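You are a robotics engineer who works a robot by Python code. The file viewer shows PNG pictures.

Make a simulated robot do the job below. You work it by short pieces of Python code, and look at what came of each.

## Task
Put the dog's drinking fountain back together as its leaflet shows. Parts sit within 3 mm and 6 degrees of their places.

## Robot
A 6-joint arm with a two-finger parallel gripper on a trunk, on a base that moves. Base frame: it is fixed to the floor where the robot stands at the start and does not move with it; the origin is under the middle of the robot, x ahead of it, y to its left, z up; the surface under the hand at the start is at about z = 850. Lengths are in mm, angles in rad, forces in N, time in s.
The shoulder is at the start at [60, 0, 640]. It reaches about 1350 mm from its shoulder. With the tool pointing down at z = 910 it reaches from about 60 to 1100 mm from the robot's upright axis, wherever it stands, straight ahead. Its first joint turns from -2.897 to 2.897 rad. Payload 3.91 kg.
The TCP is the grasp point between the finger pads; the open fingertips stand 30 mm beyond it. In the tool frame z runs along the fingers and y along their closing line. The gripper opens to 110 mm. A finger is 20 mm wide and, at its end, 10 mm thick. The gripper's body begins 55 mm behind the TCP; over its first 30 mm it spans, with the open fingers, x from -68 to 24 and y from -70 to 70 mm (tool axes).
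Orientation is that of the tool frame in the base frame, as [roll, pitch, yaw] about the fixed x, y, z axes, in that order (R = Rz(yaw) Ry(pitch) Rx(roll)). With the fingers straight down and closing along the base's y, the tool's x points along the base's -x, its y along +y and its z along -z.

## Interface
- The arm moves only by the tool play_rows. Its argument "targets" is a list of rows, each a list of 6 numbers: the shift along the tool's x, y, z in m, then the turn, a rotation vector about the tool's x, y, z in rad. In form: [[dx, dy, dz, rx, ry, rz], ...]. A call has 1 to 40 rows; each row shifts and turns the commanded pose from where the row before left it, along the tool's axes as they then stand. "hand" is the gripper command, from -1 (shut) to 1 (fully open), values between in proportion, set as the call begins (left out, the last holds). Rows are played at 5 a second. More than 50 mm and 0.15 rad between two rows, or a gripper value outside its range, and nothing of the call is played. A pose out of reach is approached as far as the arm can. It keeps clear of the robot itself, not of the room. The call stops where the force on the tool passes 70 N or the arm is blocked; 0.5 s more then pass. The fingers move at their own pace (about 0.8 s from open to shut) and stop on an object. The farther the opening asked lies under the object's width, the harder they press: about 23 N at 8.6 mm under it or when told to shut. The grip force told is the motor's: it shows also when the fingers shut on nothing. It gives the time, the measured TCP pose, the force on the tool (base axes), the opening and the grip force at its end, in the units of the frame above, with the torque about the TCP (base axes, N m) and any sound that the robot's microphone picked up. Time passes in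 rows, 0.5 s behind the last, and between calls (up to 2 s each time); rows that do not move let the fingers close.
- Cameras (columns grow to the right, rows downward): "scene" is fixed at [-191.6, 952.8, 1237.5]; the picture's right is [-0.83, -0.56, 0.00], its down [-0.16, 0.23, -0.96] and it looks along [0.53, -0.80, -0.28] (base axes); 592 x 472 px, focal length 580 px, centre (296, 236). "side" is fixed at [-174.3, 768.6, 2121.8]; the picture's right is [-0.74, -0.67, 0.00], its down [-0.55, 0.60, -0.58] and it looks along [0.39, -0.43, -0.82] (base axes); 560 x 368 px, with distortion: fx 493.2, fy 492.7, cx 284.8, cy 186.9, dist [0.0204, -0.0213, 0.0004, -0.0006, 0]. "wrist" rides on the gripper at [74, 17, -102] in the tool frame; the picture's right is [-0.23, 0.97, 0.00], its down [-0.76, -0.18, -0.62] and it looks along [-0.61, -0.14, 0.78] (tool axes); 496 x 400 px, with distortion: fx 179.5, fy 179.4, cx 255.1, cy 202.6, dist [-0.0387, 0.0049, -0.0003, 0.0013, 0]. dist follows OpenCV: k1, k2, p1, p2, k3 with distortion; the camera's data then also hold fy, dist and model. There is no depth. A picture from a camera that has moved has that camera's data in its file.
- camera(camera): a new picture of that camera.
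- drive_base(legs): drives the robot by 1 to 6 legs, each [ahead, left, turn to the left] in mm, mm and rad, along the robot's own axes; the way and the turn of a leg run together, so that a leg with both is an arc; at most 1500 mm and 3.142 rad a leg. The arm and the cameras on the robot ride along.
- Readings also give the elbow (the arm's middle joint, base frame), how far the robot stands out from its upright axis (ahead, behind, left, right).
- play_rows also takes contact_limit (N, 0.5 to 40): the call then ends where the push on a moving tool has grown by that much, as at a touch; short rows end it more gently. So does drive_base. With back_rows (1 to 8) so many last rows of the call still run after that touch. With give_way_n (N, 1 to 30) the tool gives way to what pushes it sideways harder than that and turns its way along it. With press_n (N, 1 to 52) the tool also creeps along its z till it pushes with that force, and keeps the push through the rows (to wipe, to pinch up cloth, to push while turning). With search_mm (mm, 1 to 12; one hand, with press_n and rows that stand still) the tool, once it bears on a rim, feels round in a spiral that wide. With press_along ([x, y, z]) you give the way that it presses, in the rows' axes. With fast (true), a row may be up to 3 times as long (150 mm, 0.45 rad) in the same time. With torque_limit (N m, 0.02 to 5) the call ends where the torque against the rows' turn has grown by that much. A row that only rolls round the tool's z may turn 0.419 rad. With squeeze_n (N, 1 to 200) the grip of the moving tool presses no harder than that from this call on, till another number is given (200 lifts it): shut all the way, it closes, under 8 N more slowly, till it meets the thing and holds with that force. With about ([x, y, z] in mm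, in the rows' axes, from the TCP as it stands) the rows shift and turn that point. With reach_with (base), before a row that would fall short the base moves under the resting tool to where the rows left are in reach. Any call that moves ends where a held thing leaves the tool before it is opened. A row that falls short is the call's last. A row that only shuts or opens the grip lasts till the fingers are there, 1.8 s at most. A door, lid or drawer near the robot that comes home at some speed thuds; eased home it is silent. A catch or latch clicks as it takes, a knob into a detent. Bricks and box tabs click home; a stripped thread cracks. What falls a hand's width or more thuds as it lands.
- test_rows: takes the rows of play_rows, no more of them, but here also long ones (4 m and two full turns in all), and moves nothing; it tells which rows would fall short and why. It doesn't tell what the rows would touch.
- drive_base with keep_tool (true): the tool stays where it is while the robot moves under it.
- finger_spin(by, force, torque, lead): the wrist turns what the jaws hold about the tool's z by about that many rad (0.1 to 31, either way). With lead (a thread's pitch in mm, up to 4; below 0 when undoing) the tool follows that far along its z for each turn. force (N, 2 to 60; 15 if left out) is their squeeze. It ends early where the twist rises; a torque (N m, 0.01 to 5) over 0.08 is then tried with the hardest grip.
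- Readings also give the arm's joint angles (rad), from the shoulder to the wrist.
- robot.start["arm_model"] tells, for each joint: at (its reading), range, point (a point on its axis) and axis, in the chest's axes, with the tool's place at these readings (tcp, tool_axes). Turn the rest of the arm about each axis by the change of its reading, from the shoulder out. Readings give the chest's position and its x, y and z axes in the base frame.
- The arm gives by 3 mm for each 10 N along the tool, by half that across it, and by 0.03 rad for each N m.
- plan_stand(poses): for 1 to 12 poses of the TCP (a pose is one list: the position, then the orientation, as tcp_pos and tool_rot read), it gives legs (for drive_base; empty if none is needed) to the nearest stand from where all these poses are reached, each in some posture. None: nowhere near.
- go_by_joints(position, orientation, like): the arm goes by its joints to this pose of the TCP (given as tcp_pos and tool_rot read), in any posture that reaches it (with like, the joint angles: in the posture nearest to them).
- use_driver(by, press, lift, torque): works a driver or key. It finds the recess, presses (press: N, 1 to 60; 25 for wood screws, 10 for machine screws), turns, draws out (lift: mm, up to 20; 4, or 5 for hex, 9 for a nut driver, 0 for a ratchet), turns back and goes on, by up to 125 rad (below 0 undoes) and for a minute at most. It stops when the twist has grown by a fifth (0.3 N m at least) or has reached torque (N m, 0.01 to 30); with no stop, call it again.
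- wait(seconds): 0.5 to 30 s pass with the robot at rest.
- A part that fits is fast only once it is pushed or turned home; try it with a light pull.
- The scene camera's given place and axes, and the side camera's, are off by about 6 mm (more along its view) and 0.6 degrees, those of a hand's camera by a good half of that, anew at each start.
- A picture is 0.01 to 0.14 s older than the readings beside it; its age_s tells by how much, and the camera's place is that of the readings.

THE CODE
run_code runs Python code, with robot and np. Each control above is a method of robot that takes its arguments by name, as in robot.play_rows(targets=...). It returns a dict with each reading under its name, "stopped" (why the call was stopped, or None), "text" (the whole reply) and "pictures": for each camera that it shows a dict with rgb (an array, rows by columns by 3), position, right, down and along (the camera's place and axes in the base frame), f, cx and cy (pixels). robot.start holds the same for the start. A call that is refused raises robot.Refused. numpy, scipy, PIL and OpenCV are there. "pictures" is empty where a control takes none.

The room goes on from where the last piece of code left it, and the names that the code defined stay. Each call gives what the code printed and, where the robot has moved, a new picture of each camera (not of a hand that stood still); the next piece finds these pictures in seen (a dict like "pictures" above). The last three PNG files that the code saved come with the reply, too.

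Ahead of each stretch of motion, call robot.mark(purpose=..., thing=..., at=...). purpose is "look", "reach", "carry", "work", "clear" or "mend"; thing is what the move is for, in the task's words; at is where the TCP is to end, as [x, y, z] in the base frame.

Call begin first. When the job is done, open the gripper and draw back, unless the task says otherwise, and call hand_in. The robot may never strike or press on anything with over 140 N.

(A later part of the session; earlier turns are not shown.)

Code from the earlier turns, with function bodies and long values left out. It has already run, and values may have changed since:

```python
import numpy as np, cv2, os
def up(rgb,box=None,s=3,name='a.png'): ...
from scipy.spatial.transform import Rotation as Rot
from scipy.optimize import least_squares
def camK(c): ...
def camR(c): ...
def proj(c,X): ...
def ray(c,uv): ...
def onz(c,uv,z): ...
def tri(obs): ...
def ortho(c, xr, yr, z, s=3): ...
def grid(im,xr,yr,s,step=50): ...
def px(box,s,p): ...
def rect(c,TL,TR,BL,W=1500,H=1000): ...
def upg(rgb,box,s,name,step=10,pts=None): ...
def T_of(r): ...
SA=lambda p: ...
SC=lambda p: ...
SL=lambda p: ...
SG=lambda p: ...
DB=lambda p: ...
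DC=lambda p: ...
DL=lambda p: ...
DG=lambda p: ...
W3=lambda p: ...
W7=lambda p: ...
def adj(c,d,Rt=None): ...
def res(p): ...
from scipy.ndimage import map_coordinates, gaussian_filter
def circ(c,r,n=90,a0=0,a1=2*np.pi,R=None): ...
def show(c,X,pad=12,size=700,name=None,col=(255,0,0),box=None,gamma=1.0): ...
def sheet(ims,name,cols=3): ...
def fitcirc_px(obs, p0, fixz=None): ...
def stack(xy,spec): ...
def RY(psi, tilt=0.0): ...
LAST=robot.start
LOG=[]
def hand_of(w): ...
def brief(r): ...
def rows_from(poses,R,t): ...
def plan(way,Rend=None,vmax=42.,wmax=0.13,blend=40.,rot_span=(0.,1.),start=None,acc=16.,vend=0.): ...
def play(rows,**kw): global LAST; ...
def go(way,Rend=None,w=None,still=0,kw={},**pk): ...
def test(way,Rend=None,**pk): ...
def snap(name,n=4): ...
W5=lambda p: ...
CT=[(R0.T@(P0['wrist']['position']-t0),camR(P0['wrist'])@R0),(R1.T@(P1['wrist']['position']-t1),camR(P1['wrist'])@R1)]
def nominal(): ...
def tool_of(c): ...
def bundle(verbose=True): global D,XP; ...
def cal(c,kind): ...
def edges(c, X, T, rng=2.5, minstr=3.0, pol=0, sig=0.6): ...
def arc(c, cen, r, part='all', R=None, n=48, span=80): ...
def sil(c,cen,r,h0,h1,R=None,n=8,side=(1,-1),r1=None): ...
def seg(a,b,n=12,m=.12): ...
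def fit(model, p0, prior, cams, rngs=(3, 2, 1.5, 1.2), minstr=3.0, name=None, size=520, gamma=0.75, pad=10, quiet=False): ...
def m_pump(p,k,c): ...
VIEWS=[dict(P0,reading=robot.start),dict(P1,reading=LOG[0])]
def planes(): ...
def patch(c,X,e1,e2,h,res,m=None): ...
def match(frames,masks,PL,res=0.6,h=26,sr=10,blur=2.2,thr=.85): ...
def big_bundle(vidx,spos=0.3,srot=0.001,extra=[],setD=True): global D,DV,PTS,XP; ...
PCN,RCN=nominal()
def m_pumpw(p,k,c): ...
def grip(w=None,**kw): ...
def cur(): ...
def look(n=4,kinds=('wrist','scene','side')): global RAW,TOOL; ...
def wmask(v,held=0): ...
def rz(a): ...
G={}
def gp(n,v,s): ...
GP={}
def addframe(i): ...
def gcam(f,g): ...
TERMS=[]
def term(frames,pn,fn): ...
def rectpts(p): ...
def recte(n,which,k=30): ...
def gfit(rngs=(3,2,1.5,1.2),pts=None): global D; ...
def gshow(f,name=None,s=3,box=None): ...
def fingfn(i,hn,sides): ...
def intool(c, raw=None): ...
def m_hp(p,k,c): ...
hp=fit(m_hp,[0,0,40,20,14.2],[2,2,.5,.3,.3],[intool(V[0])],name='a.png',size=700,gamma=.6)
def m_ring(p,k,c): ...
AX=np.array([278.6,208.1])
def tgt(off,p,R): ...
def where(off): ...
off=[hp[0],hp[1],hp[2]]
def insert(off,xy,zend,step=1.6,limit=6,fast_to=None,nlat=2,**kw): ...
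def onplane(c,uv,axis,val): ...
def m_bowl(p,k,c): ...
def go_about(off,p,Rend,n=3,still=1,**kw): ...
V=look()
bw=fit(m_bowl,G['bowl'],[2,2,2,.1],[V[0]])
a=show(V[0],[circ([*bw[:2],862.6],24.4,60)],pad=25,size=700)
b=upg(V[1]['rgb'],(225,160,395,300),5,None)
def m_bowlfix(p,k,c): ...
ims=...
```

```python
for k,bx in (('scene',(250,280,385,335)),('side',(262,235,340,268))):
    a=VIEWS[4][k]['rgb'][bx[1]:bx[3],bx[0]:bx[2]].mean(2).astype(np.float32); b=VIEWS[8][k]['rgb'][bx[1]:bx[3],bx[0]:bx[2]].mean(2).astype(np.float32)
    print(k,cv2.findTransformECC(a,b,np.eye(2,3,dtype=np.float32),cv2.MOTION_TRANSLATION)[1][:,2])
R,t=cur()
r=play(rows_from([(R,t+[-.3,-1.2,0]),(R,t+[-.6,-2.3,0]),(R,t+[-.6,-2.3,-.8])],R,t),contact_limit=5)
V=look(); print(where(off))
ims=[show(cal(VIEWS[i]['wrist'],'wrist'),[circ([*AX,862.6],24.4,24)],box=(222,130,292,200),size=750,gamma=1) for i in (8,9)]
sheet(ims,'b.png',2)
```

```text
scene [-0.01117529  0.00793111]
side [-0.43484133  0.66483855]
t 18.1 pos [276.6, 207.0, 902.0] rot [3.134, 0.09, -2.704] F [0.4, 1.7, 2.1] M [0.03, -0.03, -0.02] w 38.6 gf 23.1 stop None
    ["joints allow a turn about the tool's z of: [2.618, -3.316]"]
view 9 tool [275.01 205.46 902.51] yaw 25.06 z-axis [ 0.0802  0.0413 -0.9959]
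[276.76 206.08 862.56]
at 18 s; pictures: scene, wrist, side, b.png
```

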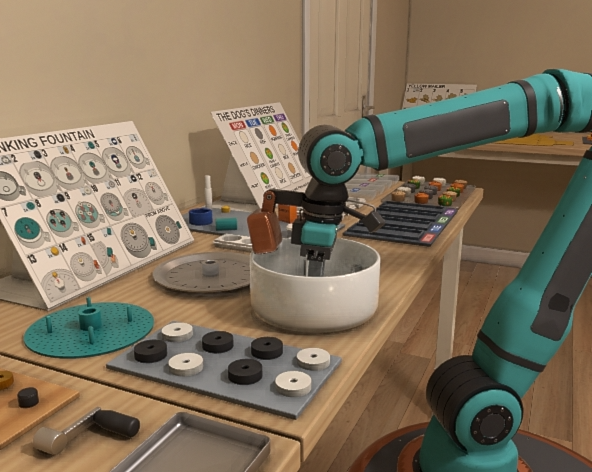

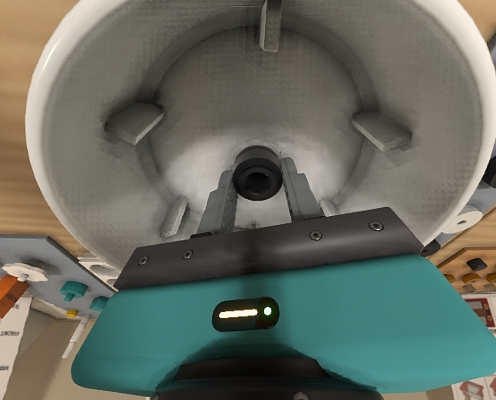

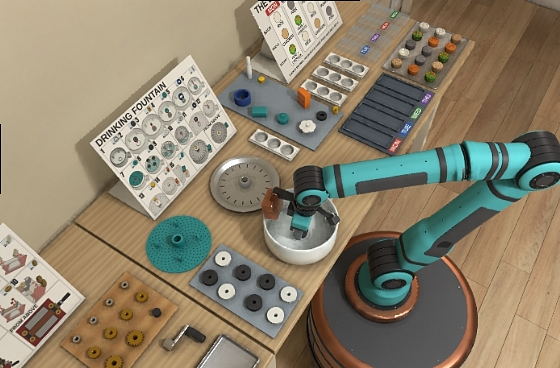

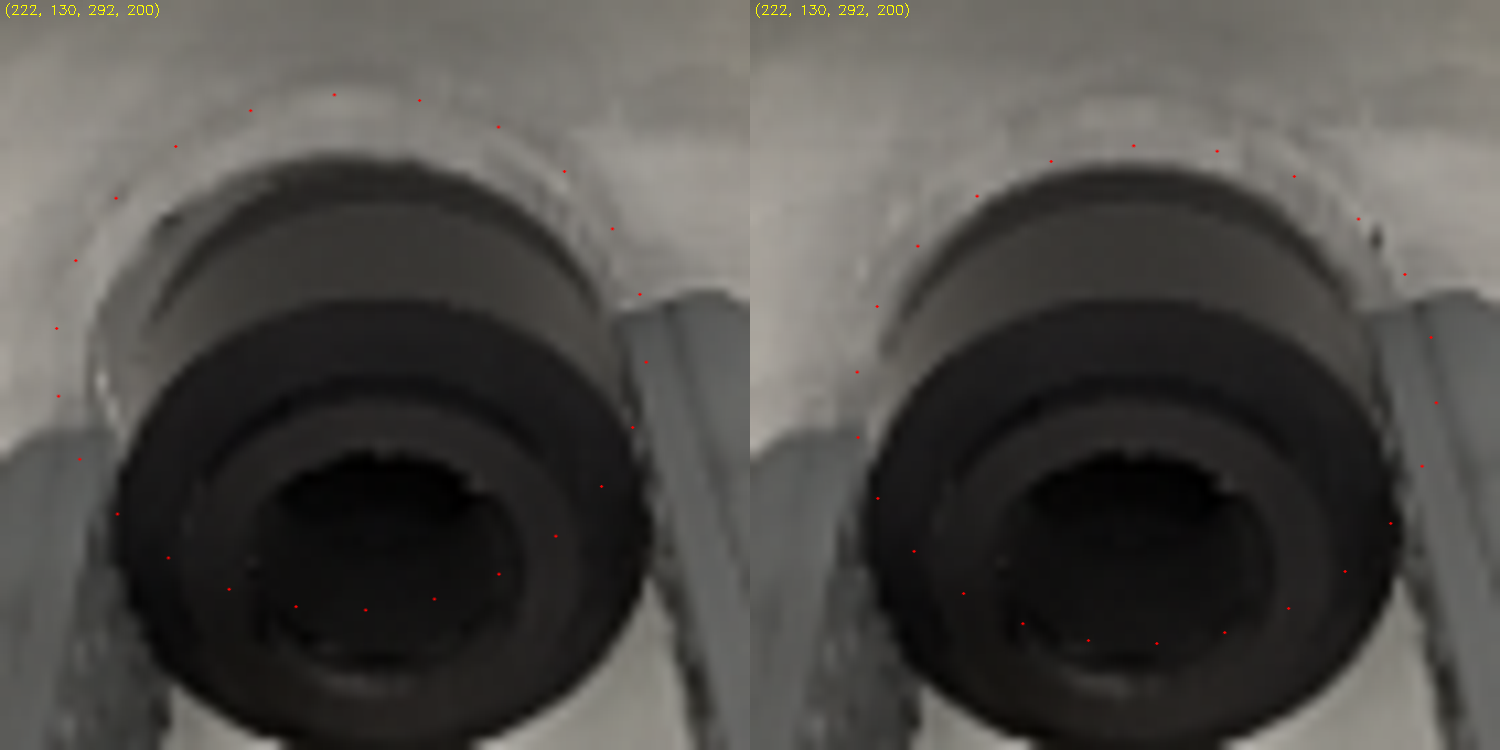

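```python
for i,v in enumerate(VIEWS):
    R,t=T_of(v['reading']); Rc,tc=tool_of(v['wrist'])
    print(i,'tcp',t,'cam',np.round(tc,1),'diff',np.round(tc-t,1),'rot diff mrad',np.round(Rot.from_matrix(Rc@R.T).as_rotvec()*1e3,1),'age',v['wrist']['age_s'])
print(np.round(np.mean([c[0] for c in CT],0),2),np.round(np.std([c[0] for c in CT],0),2),PCN)
sheet([upg(VIEWS[i]['wrist']['rgb'],(80,0,440,250),2.2,None,20) for i in (4,5,8,9)],'a.png',2)
```

```text
0 tcp [ 590.4   58.9 1184. ] cam [ 591.5   58.8 1184.8] diff [ 1.1 -0.1  0.8] rot diff mrad [-2.  -2.7 -1. ] age 0.041
1 tcp [ 709.8 -178.2  957.6] cam [ 709.6 -178.4  957.1] diff [-0.2 -0.2 -0.5] rot diff mrad [1.2 0.9 1. ] age 0.05
2 tcp [ 664.5 -109.7  926.7] cam [ 663.7 -109.9  926.4] diff [-0.8 -0.2 -0.3] rot diff mrad [-0.3  2.1 -0.1] age 0.041
3 tcp [ 666.3 -109.6  894.5] cam [ 664.  -110.1  895.9] diff [-2.3 -0.5  1.4] rot diff mrad [-1.4  1.8  2.2] age 0.036
4 tcp [280.4 203.9 985.6] cam [280.  204.4 986.4] diff [-0.4  0.5  0.8] rot diff mrad [1.7 0.4 1.1] age 0.043
5 tcp [280.1 206.8 907.4] cam [279.6 208.2 909.3] diff [-0.5  1.4  1.9] rot diff mrad [-0.2 -2.  -0.6] age 0.023
6 tcp [279.1 208.8 905.4] cam [279.5 208.9 906.9] diff [0.4 0.1 1.5] rot diff mrad [-0.3 -1.2  1.6] age 0.02
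7 tcp [277.4 207.  905.5] cam [277.1 206.1 906.8] diff [-0.3 -0.9  1.3] rot diff mrad [-1.3  0.3  1.9] age 0.052
8 tcp [277.2 209.1 902. ] cam [278.2 210.  902.7] diff [1.  0.9 0.7] rot diff mrad [-1.2 -1.2  2.2] age 0.034
9 tcp [276.6 207.  902. ] cam [275.  205.5 902.5] diff [-1.6 -1.5  0.5] rot diff mrad [-3.6 -2.  -1. ] age 0.033
[  74.72   15.97 -102.32] [1.1  0.56 0.71] [  74.23122286   15.80475179 -101.44492952]
at 18 s; pictures: a.png
```

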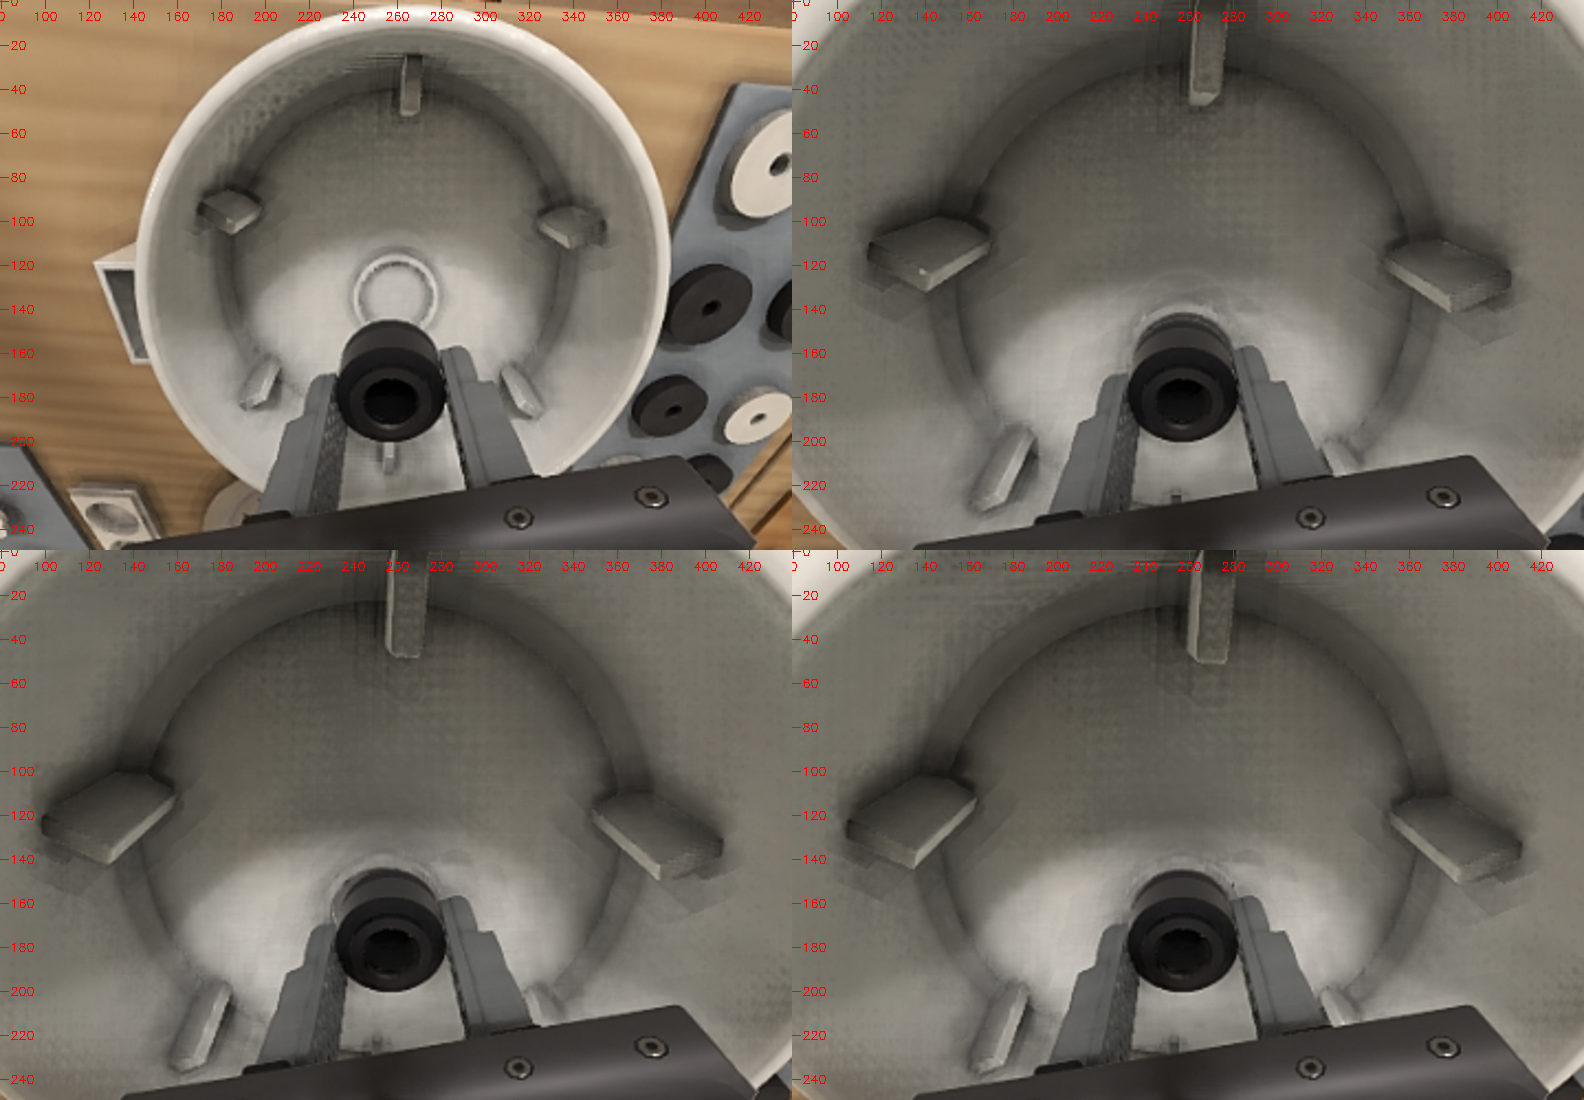

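```python
PCN=np.array([74.4,16.5,-102.3]); RCN=Rot.from_matrix([c[1] for c in CT]).mean().as_matrix()
def fuse(r,c):
    R,t=T_of(r); Rc,tc=tool_of(c); Rm=Rot.from_matrix([R,Rc]).mean().as_matrix()
    return Rm,(t+tc)/2
def setpose(c,R,t):
    c['position']=t+R@PCN; c['right'],c['down'],c['along']=RCN@R.T
for v in VIEWS:
    if 'tool' not in v: v['tool']=fuse(v['reading'],v['wrist']); setpose(v['wrist'],*v['tool'])
for i in range(5): GP['f%d'%i]=(np.zeros(6),np.array([.5]*3+[.001]*3))
# ribs of the bowl
W4=gcam(4,G)
for z in (895,900,905):
    Q=onz(W4,[px((80,0),2.2,p) for p in [(232,232),(571,247),(410,62)]],z)-np.r_[AX,0]; print(z,np.round(np.hypot(Q[:,0],Q[:,1]),1),np.round(np.degrees(np.arctan2(Q[:,1],Q[:,0])),1))
W5_=cal(VIEWS[5]['wrist'],'wrist')
for a,b in [((232,232),(928-792,290)),((571,247),(1452-792,310))]:
    X,e=tri([(W4,px((80,0),2.2,a)),(W5_,px((80,0),2.2,b))]); Q=X-np.r_[AX,0]; print(np.round(X,1),e,np.hypot(Q[0],Q[1]),np.degrees(np.arctan2(Q[1],Q[0])))
for a,b in [((260,210),(990-792,240)),((539,222),(1385-792,262))]:
    X,e=tri([(W4,px((80,0),2.2,a)),(W5_,px((80,0),2.2,b))]); Q=X-np.r_[AX,0]; print(np.round(X,1),e,np.hypot(Q[0],Q[1]),np.degrees(np.arctan2(Q[1],Q[0])))
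upg(VIEWS[9]['wrist']['rgb'],(90,0,430,250),4.5,'a.png',20);
```

```text
895 [85.8 86.8 98. ] [-107.2  126.  -169.7]
900 [84.7 85.3 97.4] [-108.3  127.2 -169.6]
905 [83.7 83.8 96.9] [-109.4  128.5 -169.5]
[251.2 129.2 904.4] [array([0.2, 0.3]), array([-0.4, -0.5])] 83.5545964095548 -109.14741117667481
[226.8 274.4 903.3] [array([-0.1,  0.1]), array([ 0.1, -0.1])] 84.18338968793506 128.01219754959124
[249.  128.6 855.5] [array([-0.2, -0.4]), array([0.3, 0.5])] 84.83835156079839 -110.44143749288608
[224.8 273.2 857.8] [array([-0.3,  0.4]), array([ 0.5, -0.6])] 84.48345681188536 129.553205127287
at 18 s; pictures: a.png
```

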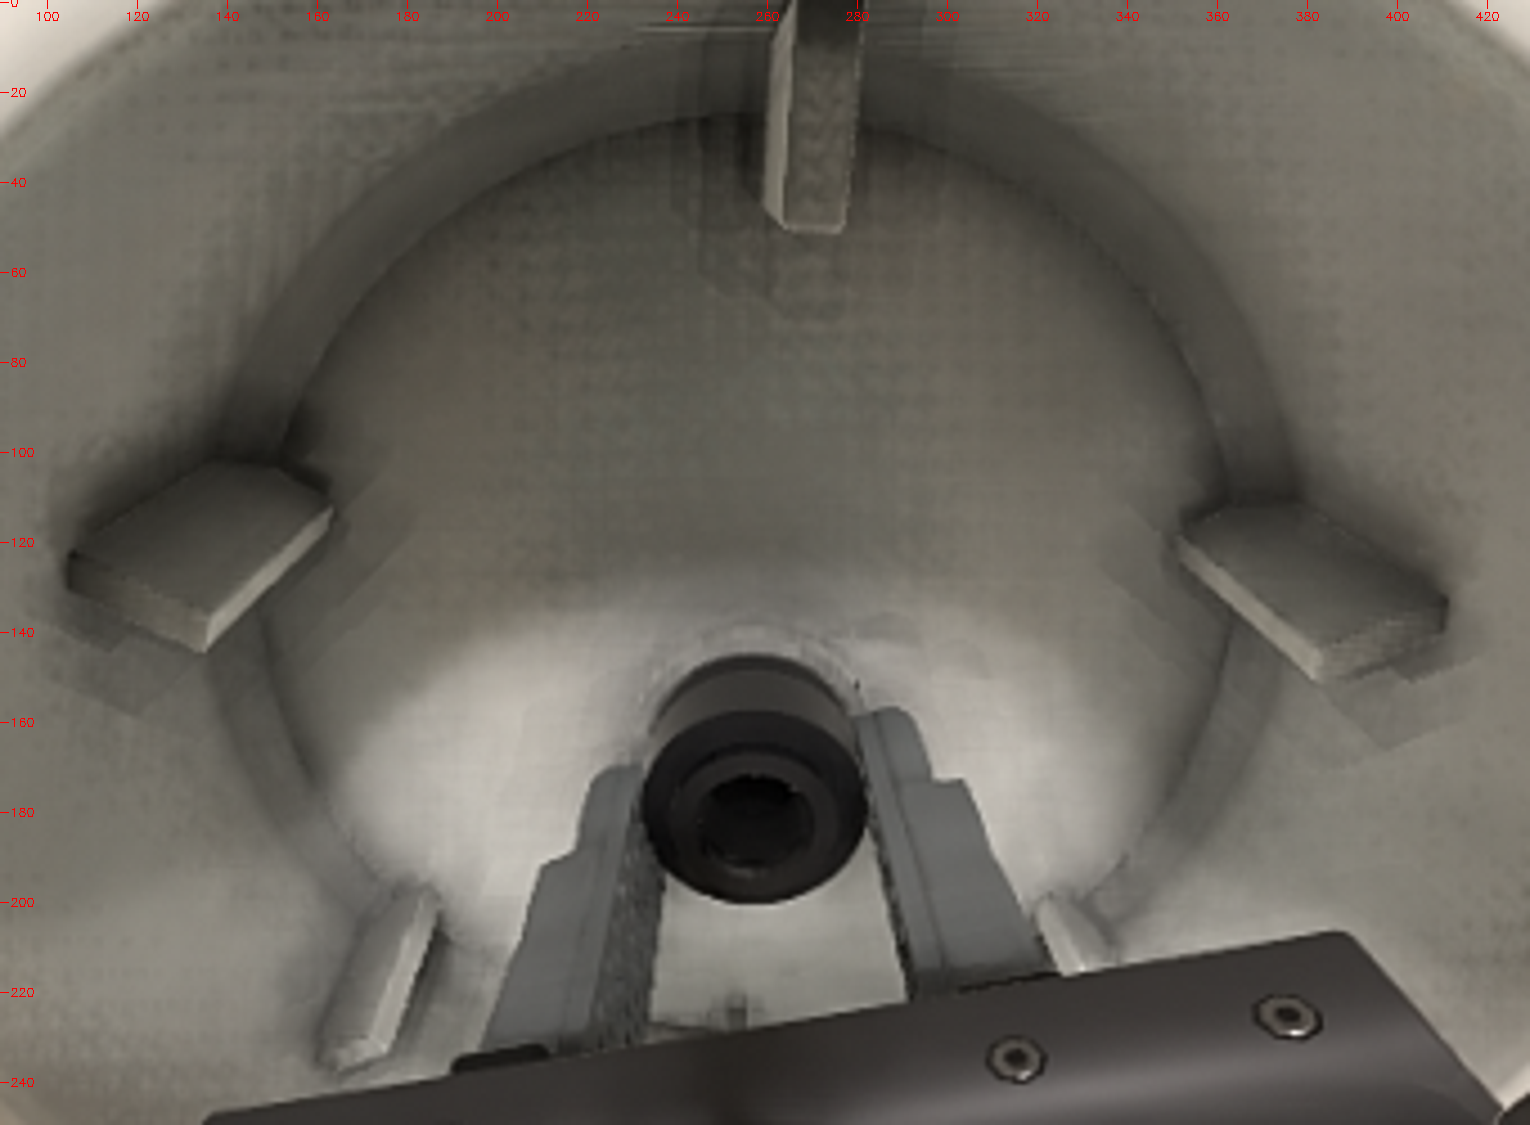

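```python
def torus(c,cen,R,rt,part,n=160,outer=True):
    X,T=arc(c,cen,R,part,n=n); e=(X-cen)/R; v=X-c['position']; ve=(v*e).sum(1); vz=v[:,2]
    nn=np.c_[-vz,ve]; nn/=np.linalg.norm(nn,axis=1,keepdims=True)
    if not outer: nn=-nn
    return X+rt*(nn[:,:1]*e+nn[:,1:]*np.array([0,0,1.])),T
def ribs(c,b,rb,which=(-110,130,-50,70,190)):
    a0,ri,h,zt=rb; out=[]
    for a in which:
        R=rz(a0+a-10); F=lambda r,s,z:np.r_[b[:2],0]+R@[r,s,z]
        for s in (h,-h): out.append(seg(F(ri,s,862),F(ri,s,zt),10,.08))
        sg=-np.sign((R.T@(c['position']-F(0,0,0)))[1])
        if a in(-110,130): out.append(seg(F(ri,sg*h,zt),F(97,sg*h,zt),8,.12))
        if a==190: out+=[seg(F(ri,s,zt),F(95,s,zt),6,.12) for s in (h,-h)]+[seg(F(ri,h,zt),F(ri,-h,zt),5,.2)]; del out[-5:-3]
    return out
TERMS[:]=[t for t in TERMS if t[1]!=['bowl']]
gp('bowl',[278.6,208.1,941.2,102,2],[3,3,3,3,1]); gp('ribs',[9.6,84,2.2,904],[1,2,1,2])
for i in range(5,10): addframe(i); GP['f%d'%i]=(np.zeros(6),np.array([.5]*3+[.001]*3))
term(range(4,10),['bowl'],lambda g,c:[torus(c,g['bowl'][:3],g['bowl'][3],g['bowl'][4],(-130,130),200)])
term(['side0','scene0'],['bowl'],lambda g,c:[torus(c,g['bowl'][:3],g['bowl'][3],g['bowl'][4],(110,250),100)])
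term(['scene0'],['bowl'],lambda g,c:[sil(c,[*g['bowl'][:2],0],g['bowl'][3]+g['bowl'][4],885,935,n=16)])
term(range(4,10),['bowl','ribs'],lambda g,c:ribs(c,g['bowl'],g['ribs']))
gp('ring',[862.5,24.4,21.2],[3,1,1])
term([4],['bowl','ring'],lambda g,c:[arc(c,[*g['bowl'][:2],g['ring'][0]],g['ring'][j],(-130,130),n=50) for j in (1,2)])
term(['side0'],['bowl','ring'],lambda g,c:[arc(c,[*g['bowl'][:2],g['ring'][0]],g['ring'][j],n=24) for j in (1,2)])
term([5,6,7,8,9],['disc3','discdim'],lambda g,c:[arc(c,[*g['disc3'],g['discdim'][3]],g['discdim'][0],n=30)])
term([4,5,6,7,8,9],['cover'],lambda g,c:[arc(c,g['cover'][:3],g['cover'][3],'far',span=85,n=24)])
gfit((4,3,2,1.5,1.2))
gshow(4,'a.png');gshow(9,'b.png')
for i in range(4,10):
    R,t=tool_of(adj(VIEWS[i]['wrist'],G['f%d'%i])); print(i,np.round(t,2),np.round(R[:,2],4),'part rel. bowl',np.round(R@np.array(off)+t-np.r_[G['bowl'][:2],0],2))
```

```text
Dscene [-0.41, -0.23, -6.55, 7.47, 6.92, 2.73] sd [1.0, 0.85, 1.35, 0.78, 0.99, 0.61]
Dside [-4.49, 3.08, 9.49, 1.82, -1.82, -1.7] sd [2.33, 1.86, 1.85, 1.23, 1.55, 1.07]
Dwrist [-1.41, 1.6, -2.7, 2.91, -0.27, -2.18] sd [0.09, 0.18, 0.47, 0.6, 0.58, 0.57]
f0 [0.24, -0.15, 0.53, 0.34, -0.27, 0.17] sd [0.37, 0.38, 0.41, 0.8, 0.74, 0.76]
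f1 [0.05, -0.45, -0.11, -0.22, -0.11, -0.16] sd [0.33, 0.32, 0.28, 0.87, 0.83, 0.81]
f2 [-0.57, 0.06, 0.27, -0.04, -0.24, 0.65] sd [0.29, 0.27, 0.27, 0.87, 0.83, 0.8]
f3 [0.15, 0.2, -0.24, -0.04, 0.24, -0.09] sd [0.28, 0.26, 0.27, 0.87, 0.83, 0.8]
f4 [-0.41, -0.09, 0.01, 0.35, -0.88, -1.31] sd [0.21, 0.23, 0.2, 0.64, 0.48, 0.5]
discdim [21.97, 4.5, 869.38, 866.56] sd [0.04, 2.0, 0.49, 0.49]
disc0 [382.79, 418.0] sd [0.43, 0.43]
disc1 [368.49, 481.95] sd [0.47, 0.5]
disc2 [311.38, 410.04] sd [0.39, 0.39]
disc3 [305.32, 479.08] sd [0.39, 0.47]
disc4 [243.57, 385.38] sd [0.36, 0.37]
disc5 [228.15, 452.0] sd [0.38, 0.45]
disc6 [175.55, 373.15] sd [0.36, 0.36]
disc7 [162.43, 439.36] sd [0.4, 0.46]
pump [663.43, -111.27, 883.85, 14.22, 19.65, 880.22] sd [0.38, 0.27, 0.56, 0.05, 0.24, 0.67]
cover [616.01, -88.35, 873.01, 19.59, 884.28, 5.7] sd [0.35, 0.26, 0.49, 0.09, 0.64, 0.15]
lid [526.81, 187.29, 857.06, 108.12] sd [0.46, 0.34, 0.6, 0.17]
mat1 [452.48, -59.44, 855.4, 8.76, 417.23, 198.21] sd [0.42, 0.29, 0.53, 0.06, 0.67, 0.37]
mat2 [127.32, 482.03, 855.57, 9.57, 278.29, 145.95] sd [0.57, 2.37, 0.51, 0.08, 0.42, 2.41]
bowl [279.73, 207.55, 940.24, 102.5, 2.47] sd [0.3, 0.21, 0.5, 0.29, 0.3]
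fing [55.08, 9.65, 29.99] sd [0.16, 0.06, 0.2]
fing4 [19.81] sd [0.07]
ribs [9.41, 84.23, 2.83, 901.82] sd [0.04, 0.12, 0.02, 0.48]
f5 [0.07, -0.29, 0.47, 0.2, 0.51, -0.63] sd [0.2, 0.2, 0.19, 0.59, 0.46, 0.47]
f6 [-0.64, 0.9, -0.32, -0.22, -1.48, -1.24] sd [0.2, 0.2, 0.19, 0.59, 0.45, 0.46]
f7 [0.3, -0.02, -0.99, -0.93, 1.71, 1.81] sd [0.2, 0.2, 0.19, 0.59, 0.46, 0.47]
f8 [0.2, -0.72, -0.36, 0.33, 0.57, 0.89] sd [0.2, 0.2, 0.19, 0.59, 0.46, 0.47]
f9 [0.16, 0.53, 0.55, 0.24, -0.48, 0.28] sd [0.2, 0.2, 0.19, 0.61, 0.46, 0.47]
ring [860.87, 21.49, 21.46] sd [0.58, 0.09, 0.09]
med px 0.121
4 [280.47 203.57 985.52] [ 0.0058  0.0062 -1.    ] part rel. bowl [ -0.49  -4.78 945.55]
5 [280.15 207.24 907.41] [ 0.0028  0.0015 -1.    ] part rel. bowl [ -0.93  -1.3  867.45]
6 [280.1  208.23 906.52] [ 0.011   0.0043 -0.9999] part rel. bowl [ -0.66  -0.18 866.55]
7 [276.73 206.2  906.35] [ 0.0784  0.0403 -0.9961] part rel. bowl [ -1.32  -0.79 866.4 ]
8 [277.2  209.25 901.7 ] [ 0.0782  0.0412 -0.9961] part rel. bowl [ -0.86   2.3  861.75]
9 [276.79 206.35 901.82] [ 0.0793  0.0437 -0.9959] part rel. bowl [ -1.23  -0.49 861.87]
at 18 s; pictures: a.png, b.png
```

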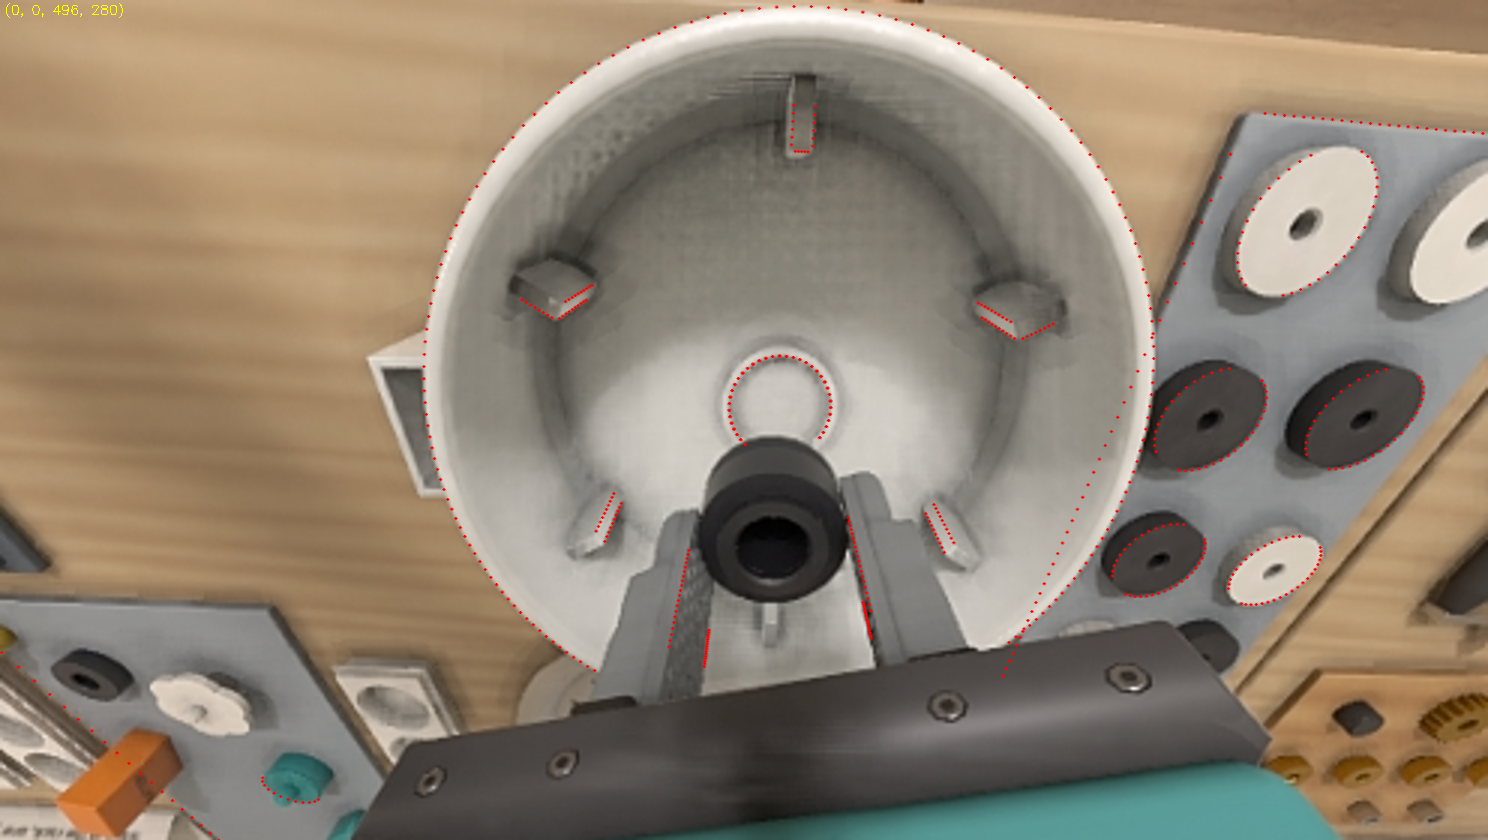

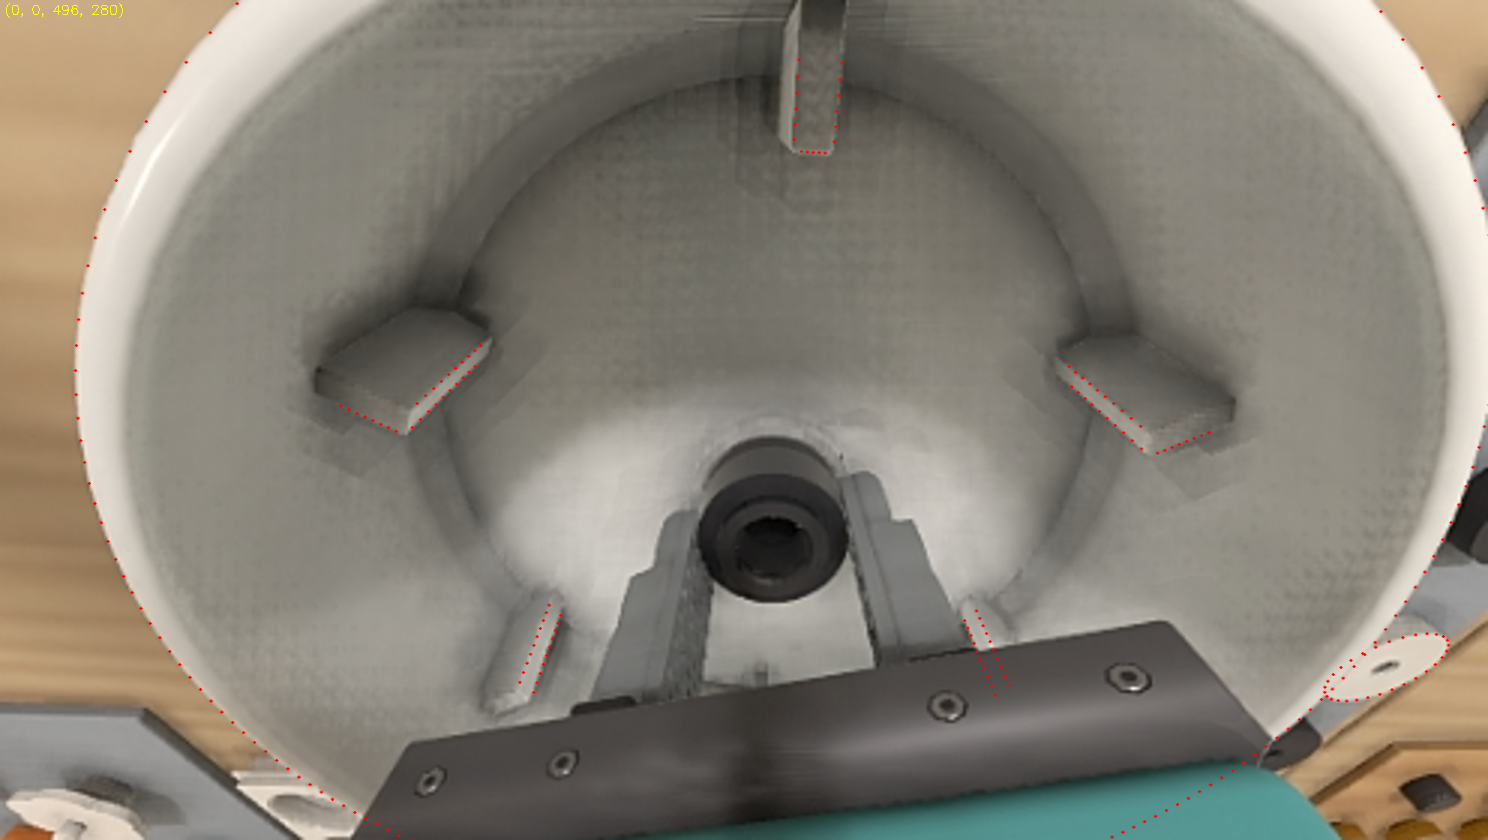

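```python
TERMS[:]=[t for t in TERMS if 'ring' not in t[1]]
AX=G['bowl'][:2].copy()
R9,t9=tool_of(adj(VIEWS[9]['wrist'],G['f9']))
ST=dict(R=R9,t=t9,P=0.25**2*np.ones(3),RC=R9.copy())
def cur(): return ST['R'],ST['t']
def cmd(): return ST['RC'],ST['t']
def play(rows,**kw):
    global LAST
    r=robot.play_rows(targets=rows,**kw); LAST=r; LOG.append(dict(r,rows=rows,kw=kw)); brief(r)
    RC,t=ST['RC'].copy(),ST['t'].copy(); dist=0
    for w in rows:
        t=t+RC@np.array(w[:3])*1000; RC=RC@Rot.from_rotvec(w[3:]).as_matrix(); dist+=np.linalg.norm(w[:3])*1000+100*np.linalg.norm(w[3:])
    Rm,tm=fuse(r,robot.camera(camera='wrist')['pictures']['wrist'])
    odd=r['stopped'] is not None or any(k in kw for k in ('press_n','give_way_n','search_mm'))
    q=np.ones(3)*(0.02 if dist==0 else .3+.004*dist)**2
    if odd: q=np.array([1.,1.,100.]) if (r['stopped'] and dist<60 and not any(k in kw for k in ('press_n','give_way_n','search_mm'))) else np.ones(3)*100.
    Pp=ST['P']+q; K=Pp/(Pp+.5**2); ST['innov']=tm-t; ST['t']=t+K*(tm-t); ST['P']=Pp*(1-K)
    e=Rot.from_matrix(RC.T@Rm).as_rotvec()
    ST['RC']=RC@Rot.from_rotvec(e*(1. if np.linalg.norm(e)>.03 else (.1 if dist>30 else 0))).as_matrix()
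    ST['R']=Rm if dist>0 else Rot.from_matrix([Rm,ST['R']]).mean().as_matrix()
    print('    est',np.round(ST['t'],2),'innov',np.round(ST['innov'],1),'rot err mrad',np.round(e*1e3,1))
    return r
def go(way,Rend=None,w=None,still=0,kw={},**pk):
    poses=plan(way,Rend,start=cmd(),**pk); rows=rows_from(poses,*cmd())+[[0.]*6]*still
    k=dict(kw)
    if w is not None: k['hand']=hand_of(w)
    assert len(rows)<=40,len(rows)
    return play(rows,**k)
def look(n=4,kinds=('wrist','scene','side')):
    global RAW
    RAW={k:snap(k,n) for k in kinds}; Rt,tt=cur(); setpose(RAW['wrist'],Rt,tt)
    print('view',len(VIEWS),'tool',np.round(tt,2),'yaw',round(np.degrees(np.arctan2(-Rt[0,1],Rt[1,1])),2),'z-axis',np.round(Rt[:,2],4))
    VIEWS.append(dict(RAW,reading=LAST,tool=(Rt,tt)))
    return [cal(RAW[k],k) for k in kinds]
def locate(fn,name=None,rngs=(3,2,1.5,1.2),sp=None,update=True):
    # refine the last view's pose on fixed landmarks; fn(c)-> edge list
    raw=VIEWS[-1]['wrist']; m=wmask(VIEWS[-1]); p=np.zeros(6); sp=sp or max(.4,float(np.sqrt(ST['P'].max()))); pr=np.array([sp]*3+[.001]*3)
    raw[('_f',.6)]=np.stack([gaussian_filter(raw['rgb'][...,k].astype(float),.6) for k in range(3)],-1)
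    cm=lambda p:cal(adj(raw,p),'wrist')
    for rg in rngs:
        c=cm(p); L=fn(c); X=np.vstack([e[0] for e in L]); T=np.vstack([e[1] for e in L])
        uv,nn,ok,st=edges(c,X,T,rg,4.); ok&=m[np.clip(uv[:,1],0,399).astype(int),np.clip(uv[:,0],0,495).astype(int)]>0
        ok&=((X-c['position'])@camR(c)[2])>0.45*np.linalg.norm(X-c['position'],axis=1)
        s=least_squares(lambda q:np.r_[(((proj(cm(q),X)-uv)*nn).sum(1)*np.minimum(1,np.sqrt(st/12)))[ok]/.35,q/pr],p,loss='cauchy',x_scale=pr); p=s.x
    R,t=tool_of(adj(raw,p)); print('located',np.round(t,2),'shift',np.round(t-ST['t'],2),'n',ok.sum(),'med',np.round(np.median(np.abs(s.fun))*.35,2))
    if name: show(cm(p),[X[ok]],box=(0,0,496,280),size=1488,name=name,gamma=.8)
    if update:
        ST['R'],ST['t'],ST['P']=R,t,np.ones(3)*.2**2; setpose(raw,R,t); VIEWS[-1]['tool']=(R,t)
    return cal(raw,'wrist')
def lm_bowl(c,rib=True):
    b=G['bowl']; return [torus(c,b[:3],b[3],b[4],(-130,130),200)]+(ribs(c,b,G['ribs']) if rib else [])
def insert(off,xy,zend,step=1.6,limit=6,fast_to=None,nlat=2,gain=.85,**kw):
    R,t=cur(); p=R@np.array(off,float)+t; d=(np.array(xy)-p[:2])*gain; RC=ST['RC']; print('lateral',np.round(d,2))
    zs=[];z=p[2]
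    while z>zend+1e-6:
        s=step if (fast_to is None or z<=fast_to+1e-6) else max(step,min(4.5,z-fast_to))
        z=max(zend,z-s); zs.append(z)
    poses=[(RC,t+np.r_[d*min(1,(i+1)/nlat),zz-p[2]]) for i,zz in enumerate(zs)]
    if limit: kw['contact_limit']=limit
    r=play(rows_from(poses,RC,t),**kw); print('part at',where(off)); return r
hp=fit(m_hp,hp,[2,2,.5,.3,.3],[intool(cal(VIEWS[4]['wrist'],'wrist'),VIEWS[4]['wrist'])]); off=list(hp[:3]); print(where(off),AX)
r=insert(off,AX+[.2,.1],856.5,step=1.0,limit=6,nlat=1)
V=look(); V[0]=locate(lm_bowl); print(where(off))
a=show(V[0],[circ([*AX,861.5],24.4,24)],box=(222,130,292,200),size=700); b=upg(V[1]['rgb'],(225,160,395,300),5,None)
sheet([a,b],'a.png',2)
```

```text
fit [1.71, -0.31, 39.89, 19.88, 14.31] sd [0.27, 0.08, 0.45, 0.09, 0.08] n 117 med 0.07
[278.54 207.09 861.94] [279.72707333 207.55451052]
lateral [1.18 0.48]
t 19.6 pos [278.9, 206.4, 896.1] rot [3.138, 0.088, -2.702] F [1.2, -1.9, 4.9] M [-0.07, 0.05, -0.02] w 38.6 gf 23.3 stop None
    ["joints allow a turn about the tool's z of: [2.618, -3.316]"]
    est [278.19 206.39 896.53] innov [ 0.6 -1.1  0.4] rot err mrad [ 2.5  2.4 -1.6]
part at [279.9  206.99 856.64]
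view 10 tool [278.19 206.39 896.53] yaw 25.17 z-axis [ 0.0782  0.0405 -0.9961]
located [277.82 206.71 897.38] shift [-0.36  0.32  0.85] n 146 med 0.19
[279.57 207.3  857.49]
at 20 s; pictures: scene, wrist, side, a.png
```

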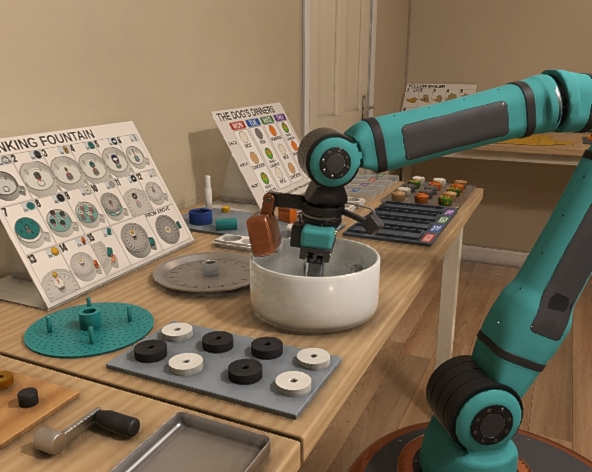

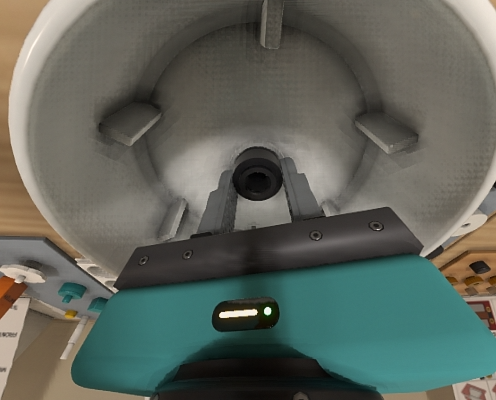

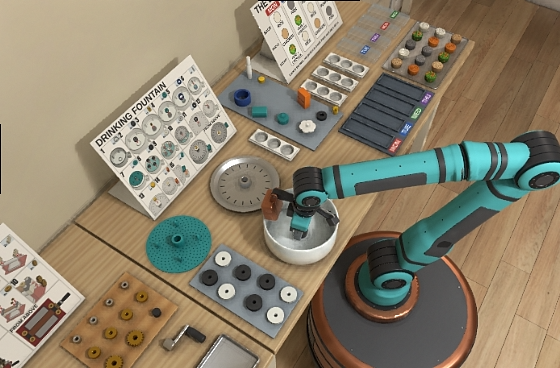

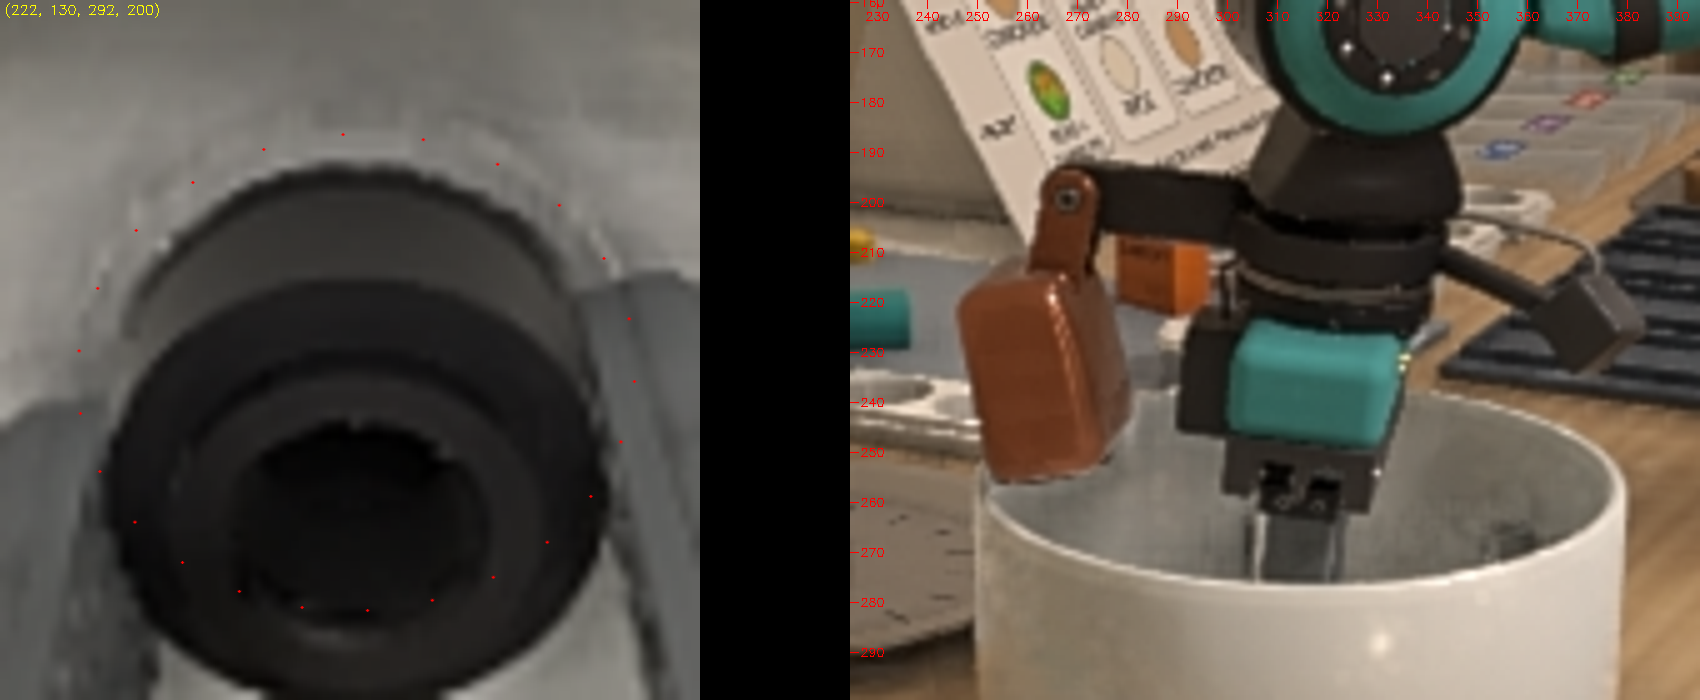

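```python
robot.mark(purpose='clear',thing='pump body',at=[278,207,897])
r=grip(48)
V=look(); V[0]=locate(lm_bowl)
def m_seat(p,k,c):
    x,y,z,ax,ay=p; R=Rot.from_rotvec([ax/57.3,ay/57.3,0]).as_matrix(); o=np.array([x,y,z]); e=R[:,2]
    return [arc(c,o,14.28,R=R),arc(c,o-4*e,19.88,'far',R=R,span=70),arc(c,o-4*e,19.88,'near',R=R,span=70),sil(c,o,19.88,-18,-6,R=R)]
ps=fit(m_seat,[*AX,884,0,0],[2,2,3,3,3],[V[0]],name='a.png',size=800,gamma=.6)
```

```text
t 20.8 pos [278.7, 206.6, 895.8] rot [3.136, 0.088, -2.704] F [-1.2, 0.0, 0.6] M [0.01, 0.02, 0.01] w 48.0 gf 0.0 stop None
    ['mean force: [0.36, -0.56, -0.11]', "joints allow a turn about the tool's z of: [2.618, -3.316]"]
    est [277.89 206.6  897.25] innov [ 0.5 -0.8 -1. ] rot err mrad [ 1.1  2.6 -0.3]
view 11 tool [277.89 206.6  897.25] yaw 25.13 z-axis [ 0.0782  0.0409 -0.9961]
located [277.67 206.84 897.12] shift [-0.23  0.24 -0.13] n 143 med 0.18
fit [279.36, 207.2, 883.76, -0.06, -0.1] sd [0.3, 0.1, 0.45, 0.39, 0.43] n 88 med 0.08
at 21 s; pictures: scene, wrist, side, a.png
```

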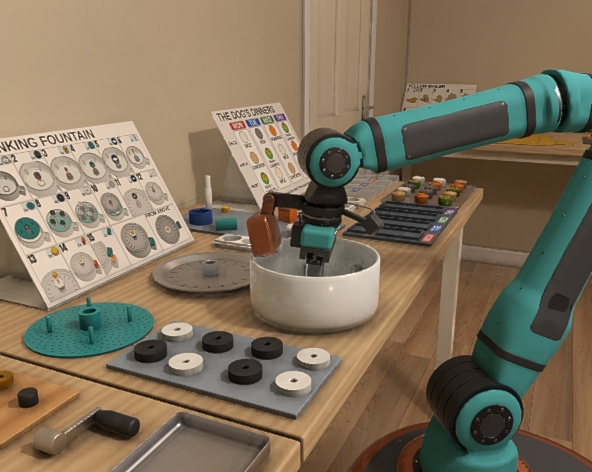

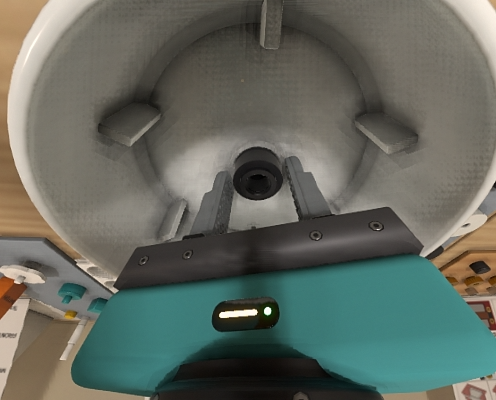

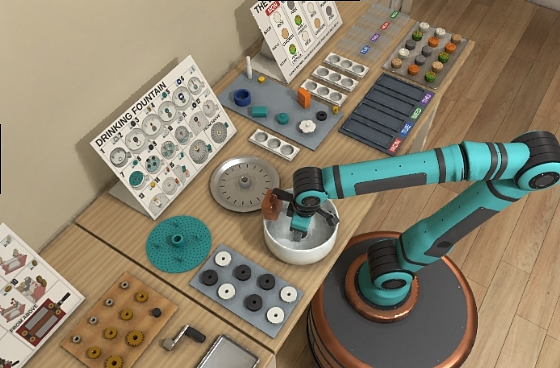

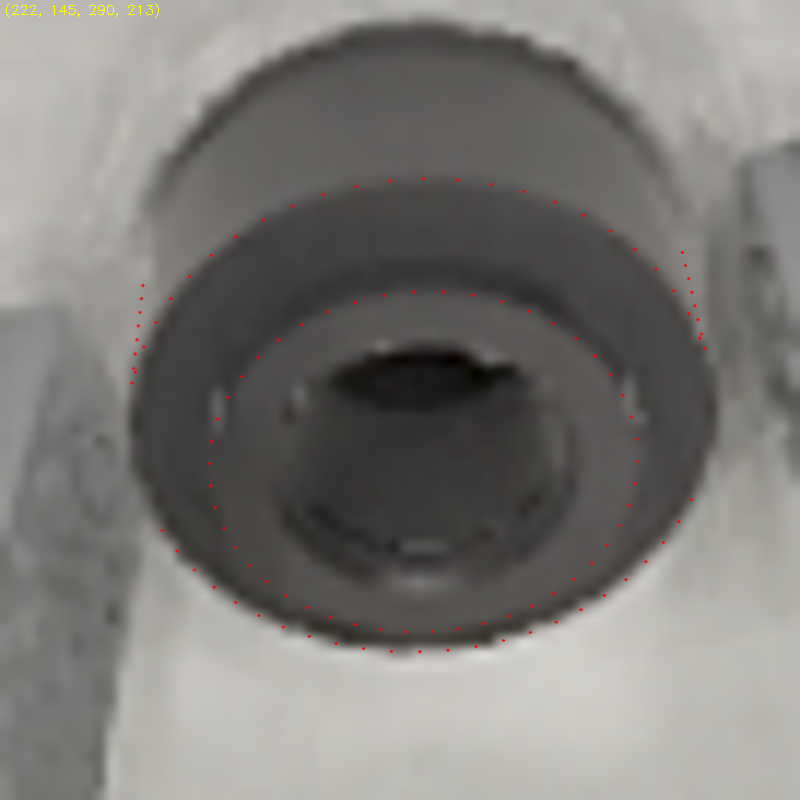

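```python
PAX=ps[:2].copy()
c=V[0]; u=px((222,145),800/68,(420,408))
for z in (860,862,864,866,868): q=onz(c,u,z)[0]; print(z,np.round(np.hypot(*(q[:2]-PAX)),1))
robot.mark(purpose='reach',thing='yellow impeller',at=[506,-235,905])
t=cur()[1]
r=go([[t[0]-3,t[1]-2,1030],[506,-235,1020],[506,-235,935]],RY(25),blend=70,still=1,rot_span=(.08,.8))
V=look()
up(V[0]['rgb'],(210,110,310,210),9,'a.png')
```

```text
860 12.0
862 10.6
864 9.1
866 7.6
868 6.2
t 24.9 pos [506.4, -233.2, 934.5] rot [-3.141, 0.001, -2.701] F [0.0, 0.5, 0.4] M [0.0, 0.0, -0.02] w 48.0 gf 0.1 stop None
    ["joints allow a turn about the tool's z of: [3.84, -2.094]"]
    est [ 507.09 -233.65  934.6 ] innov [ 1.1  1.4 -0.4] rot err mrad [-0.5 -0.6 -5. ]
view 12 tool [ 507.09 -233.65  934.6 ] yaw 25.28 z-axis [ 0.0003  0.0007 -1.    ]
at 25 s; pictures: scene, wrist, side, a.png
```

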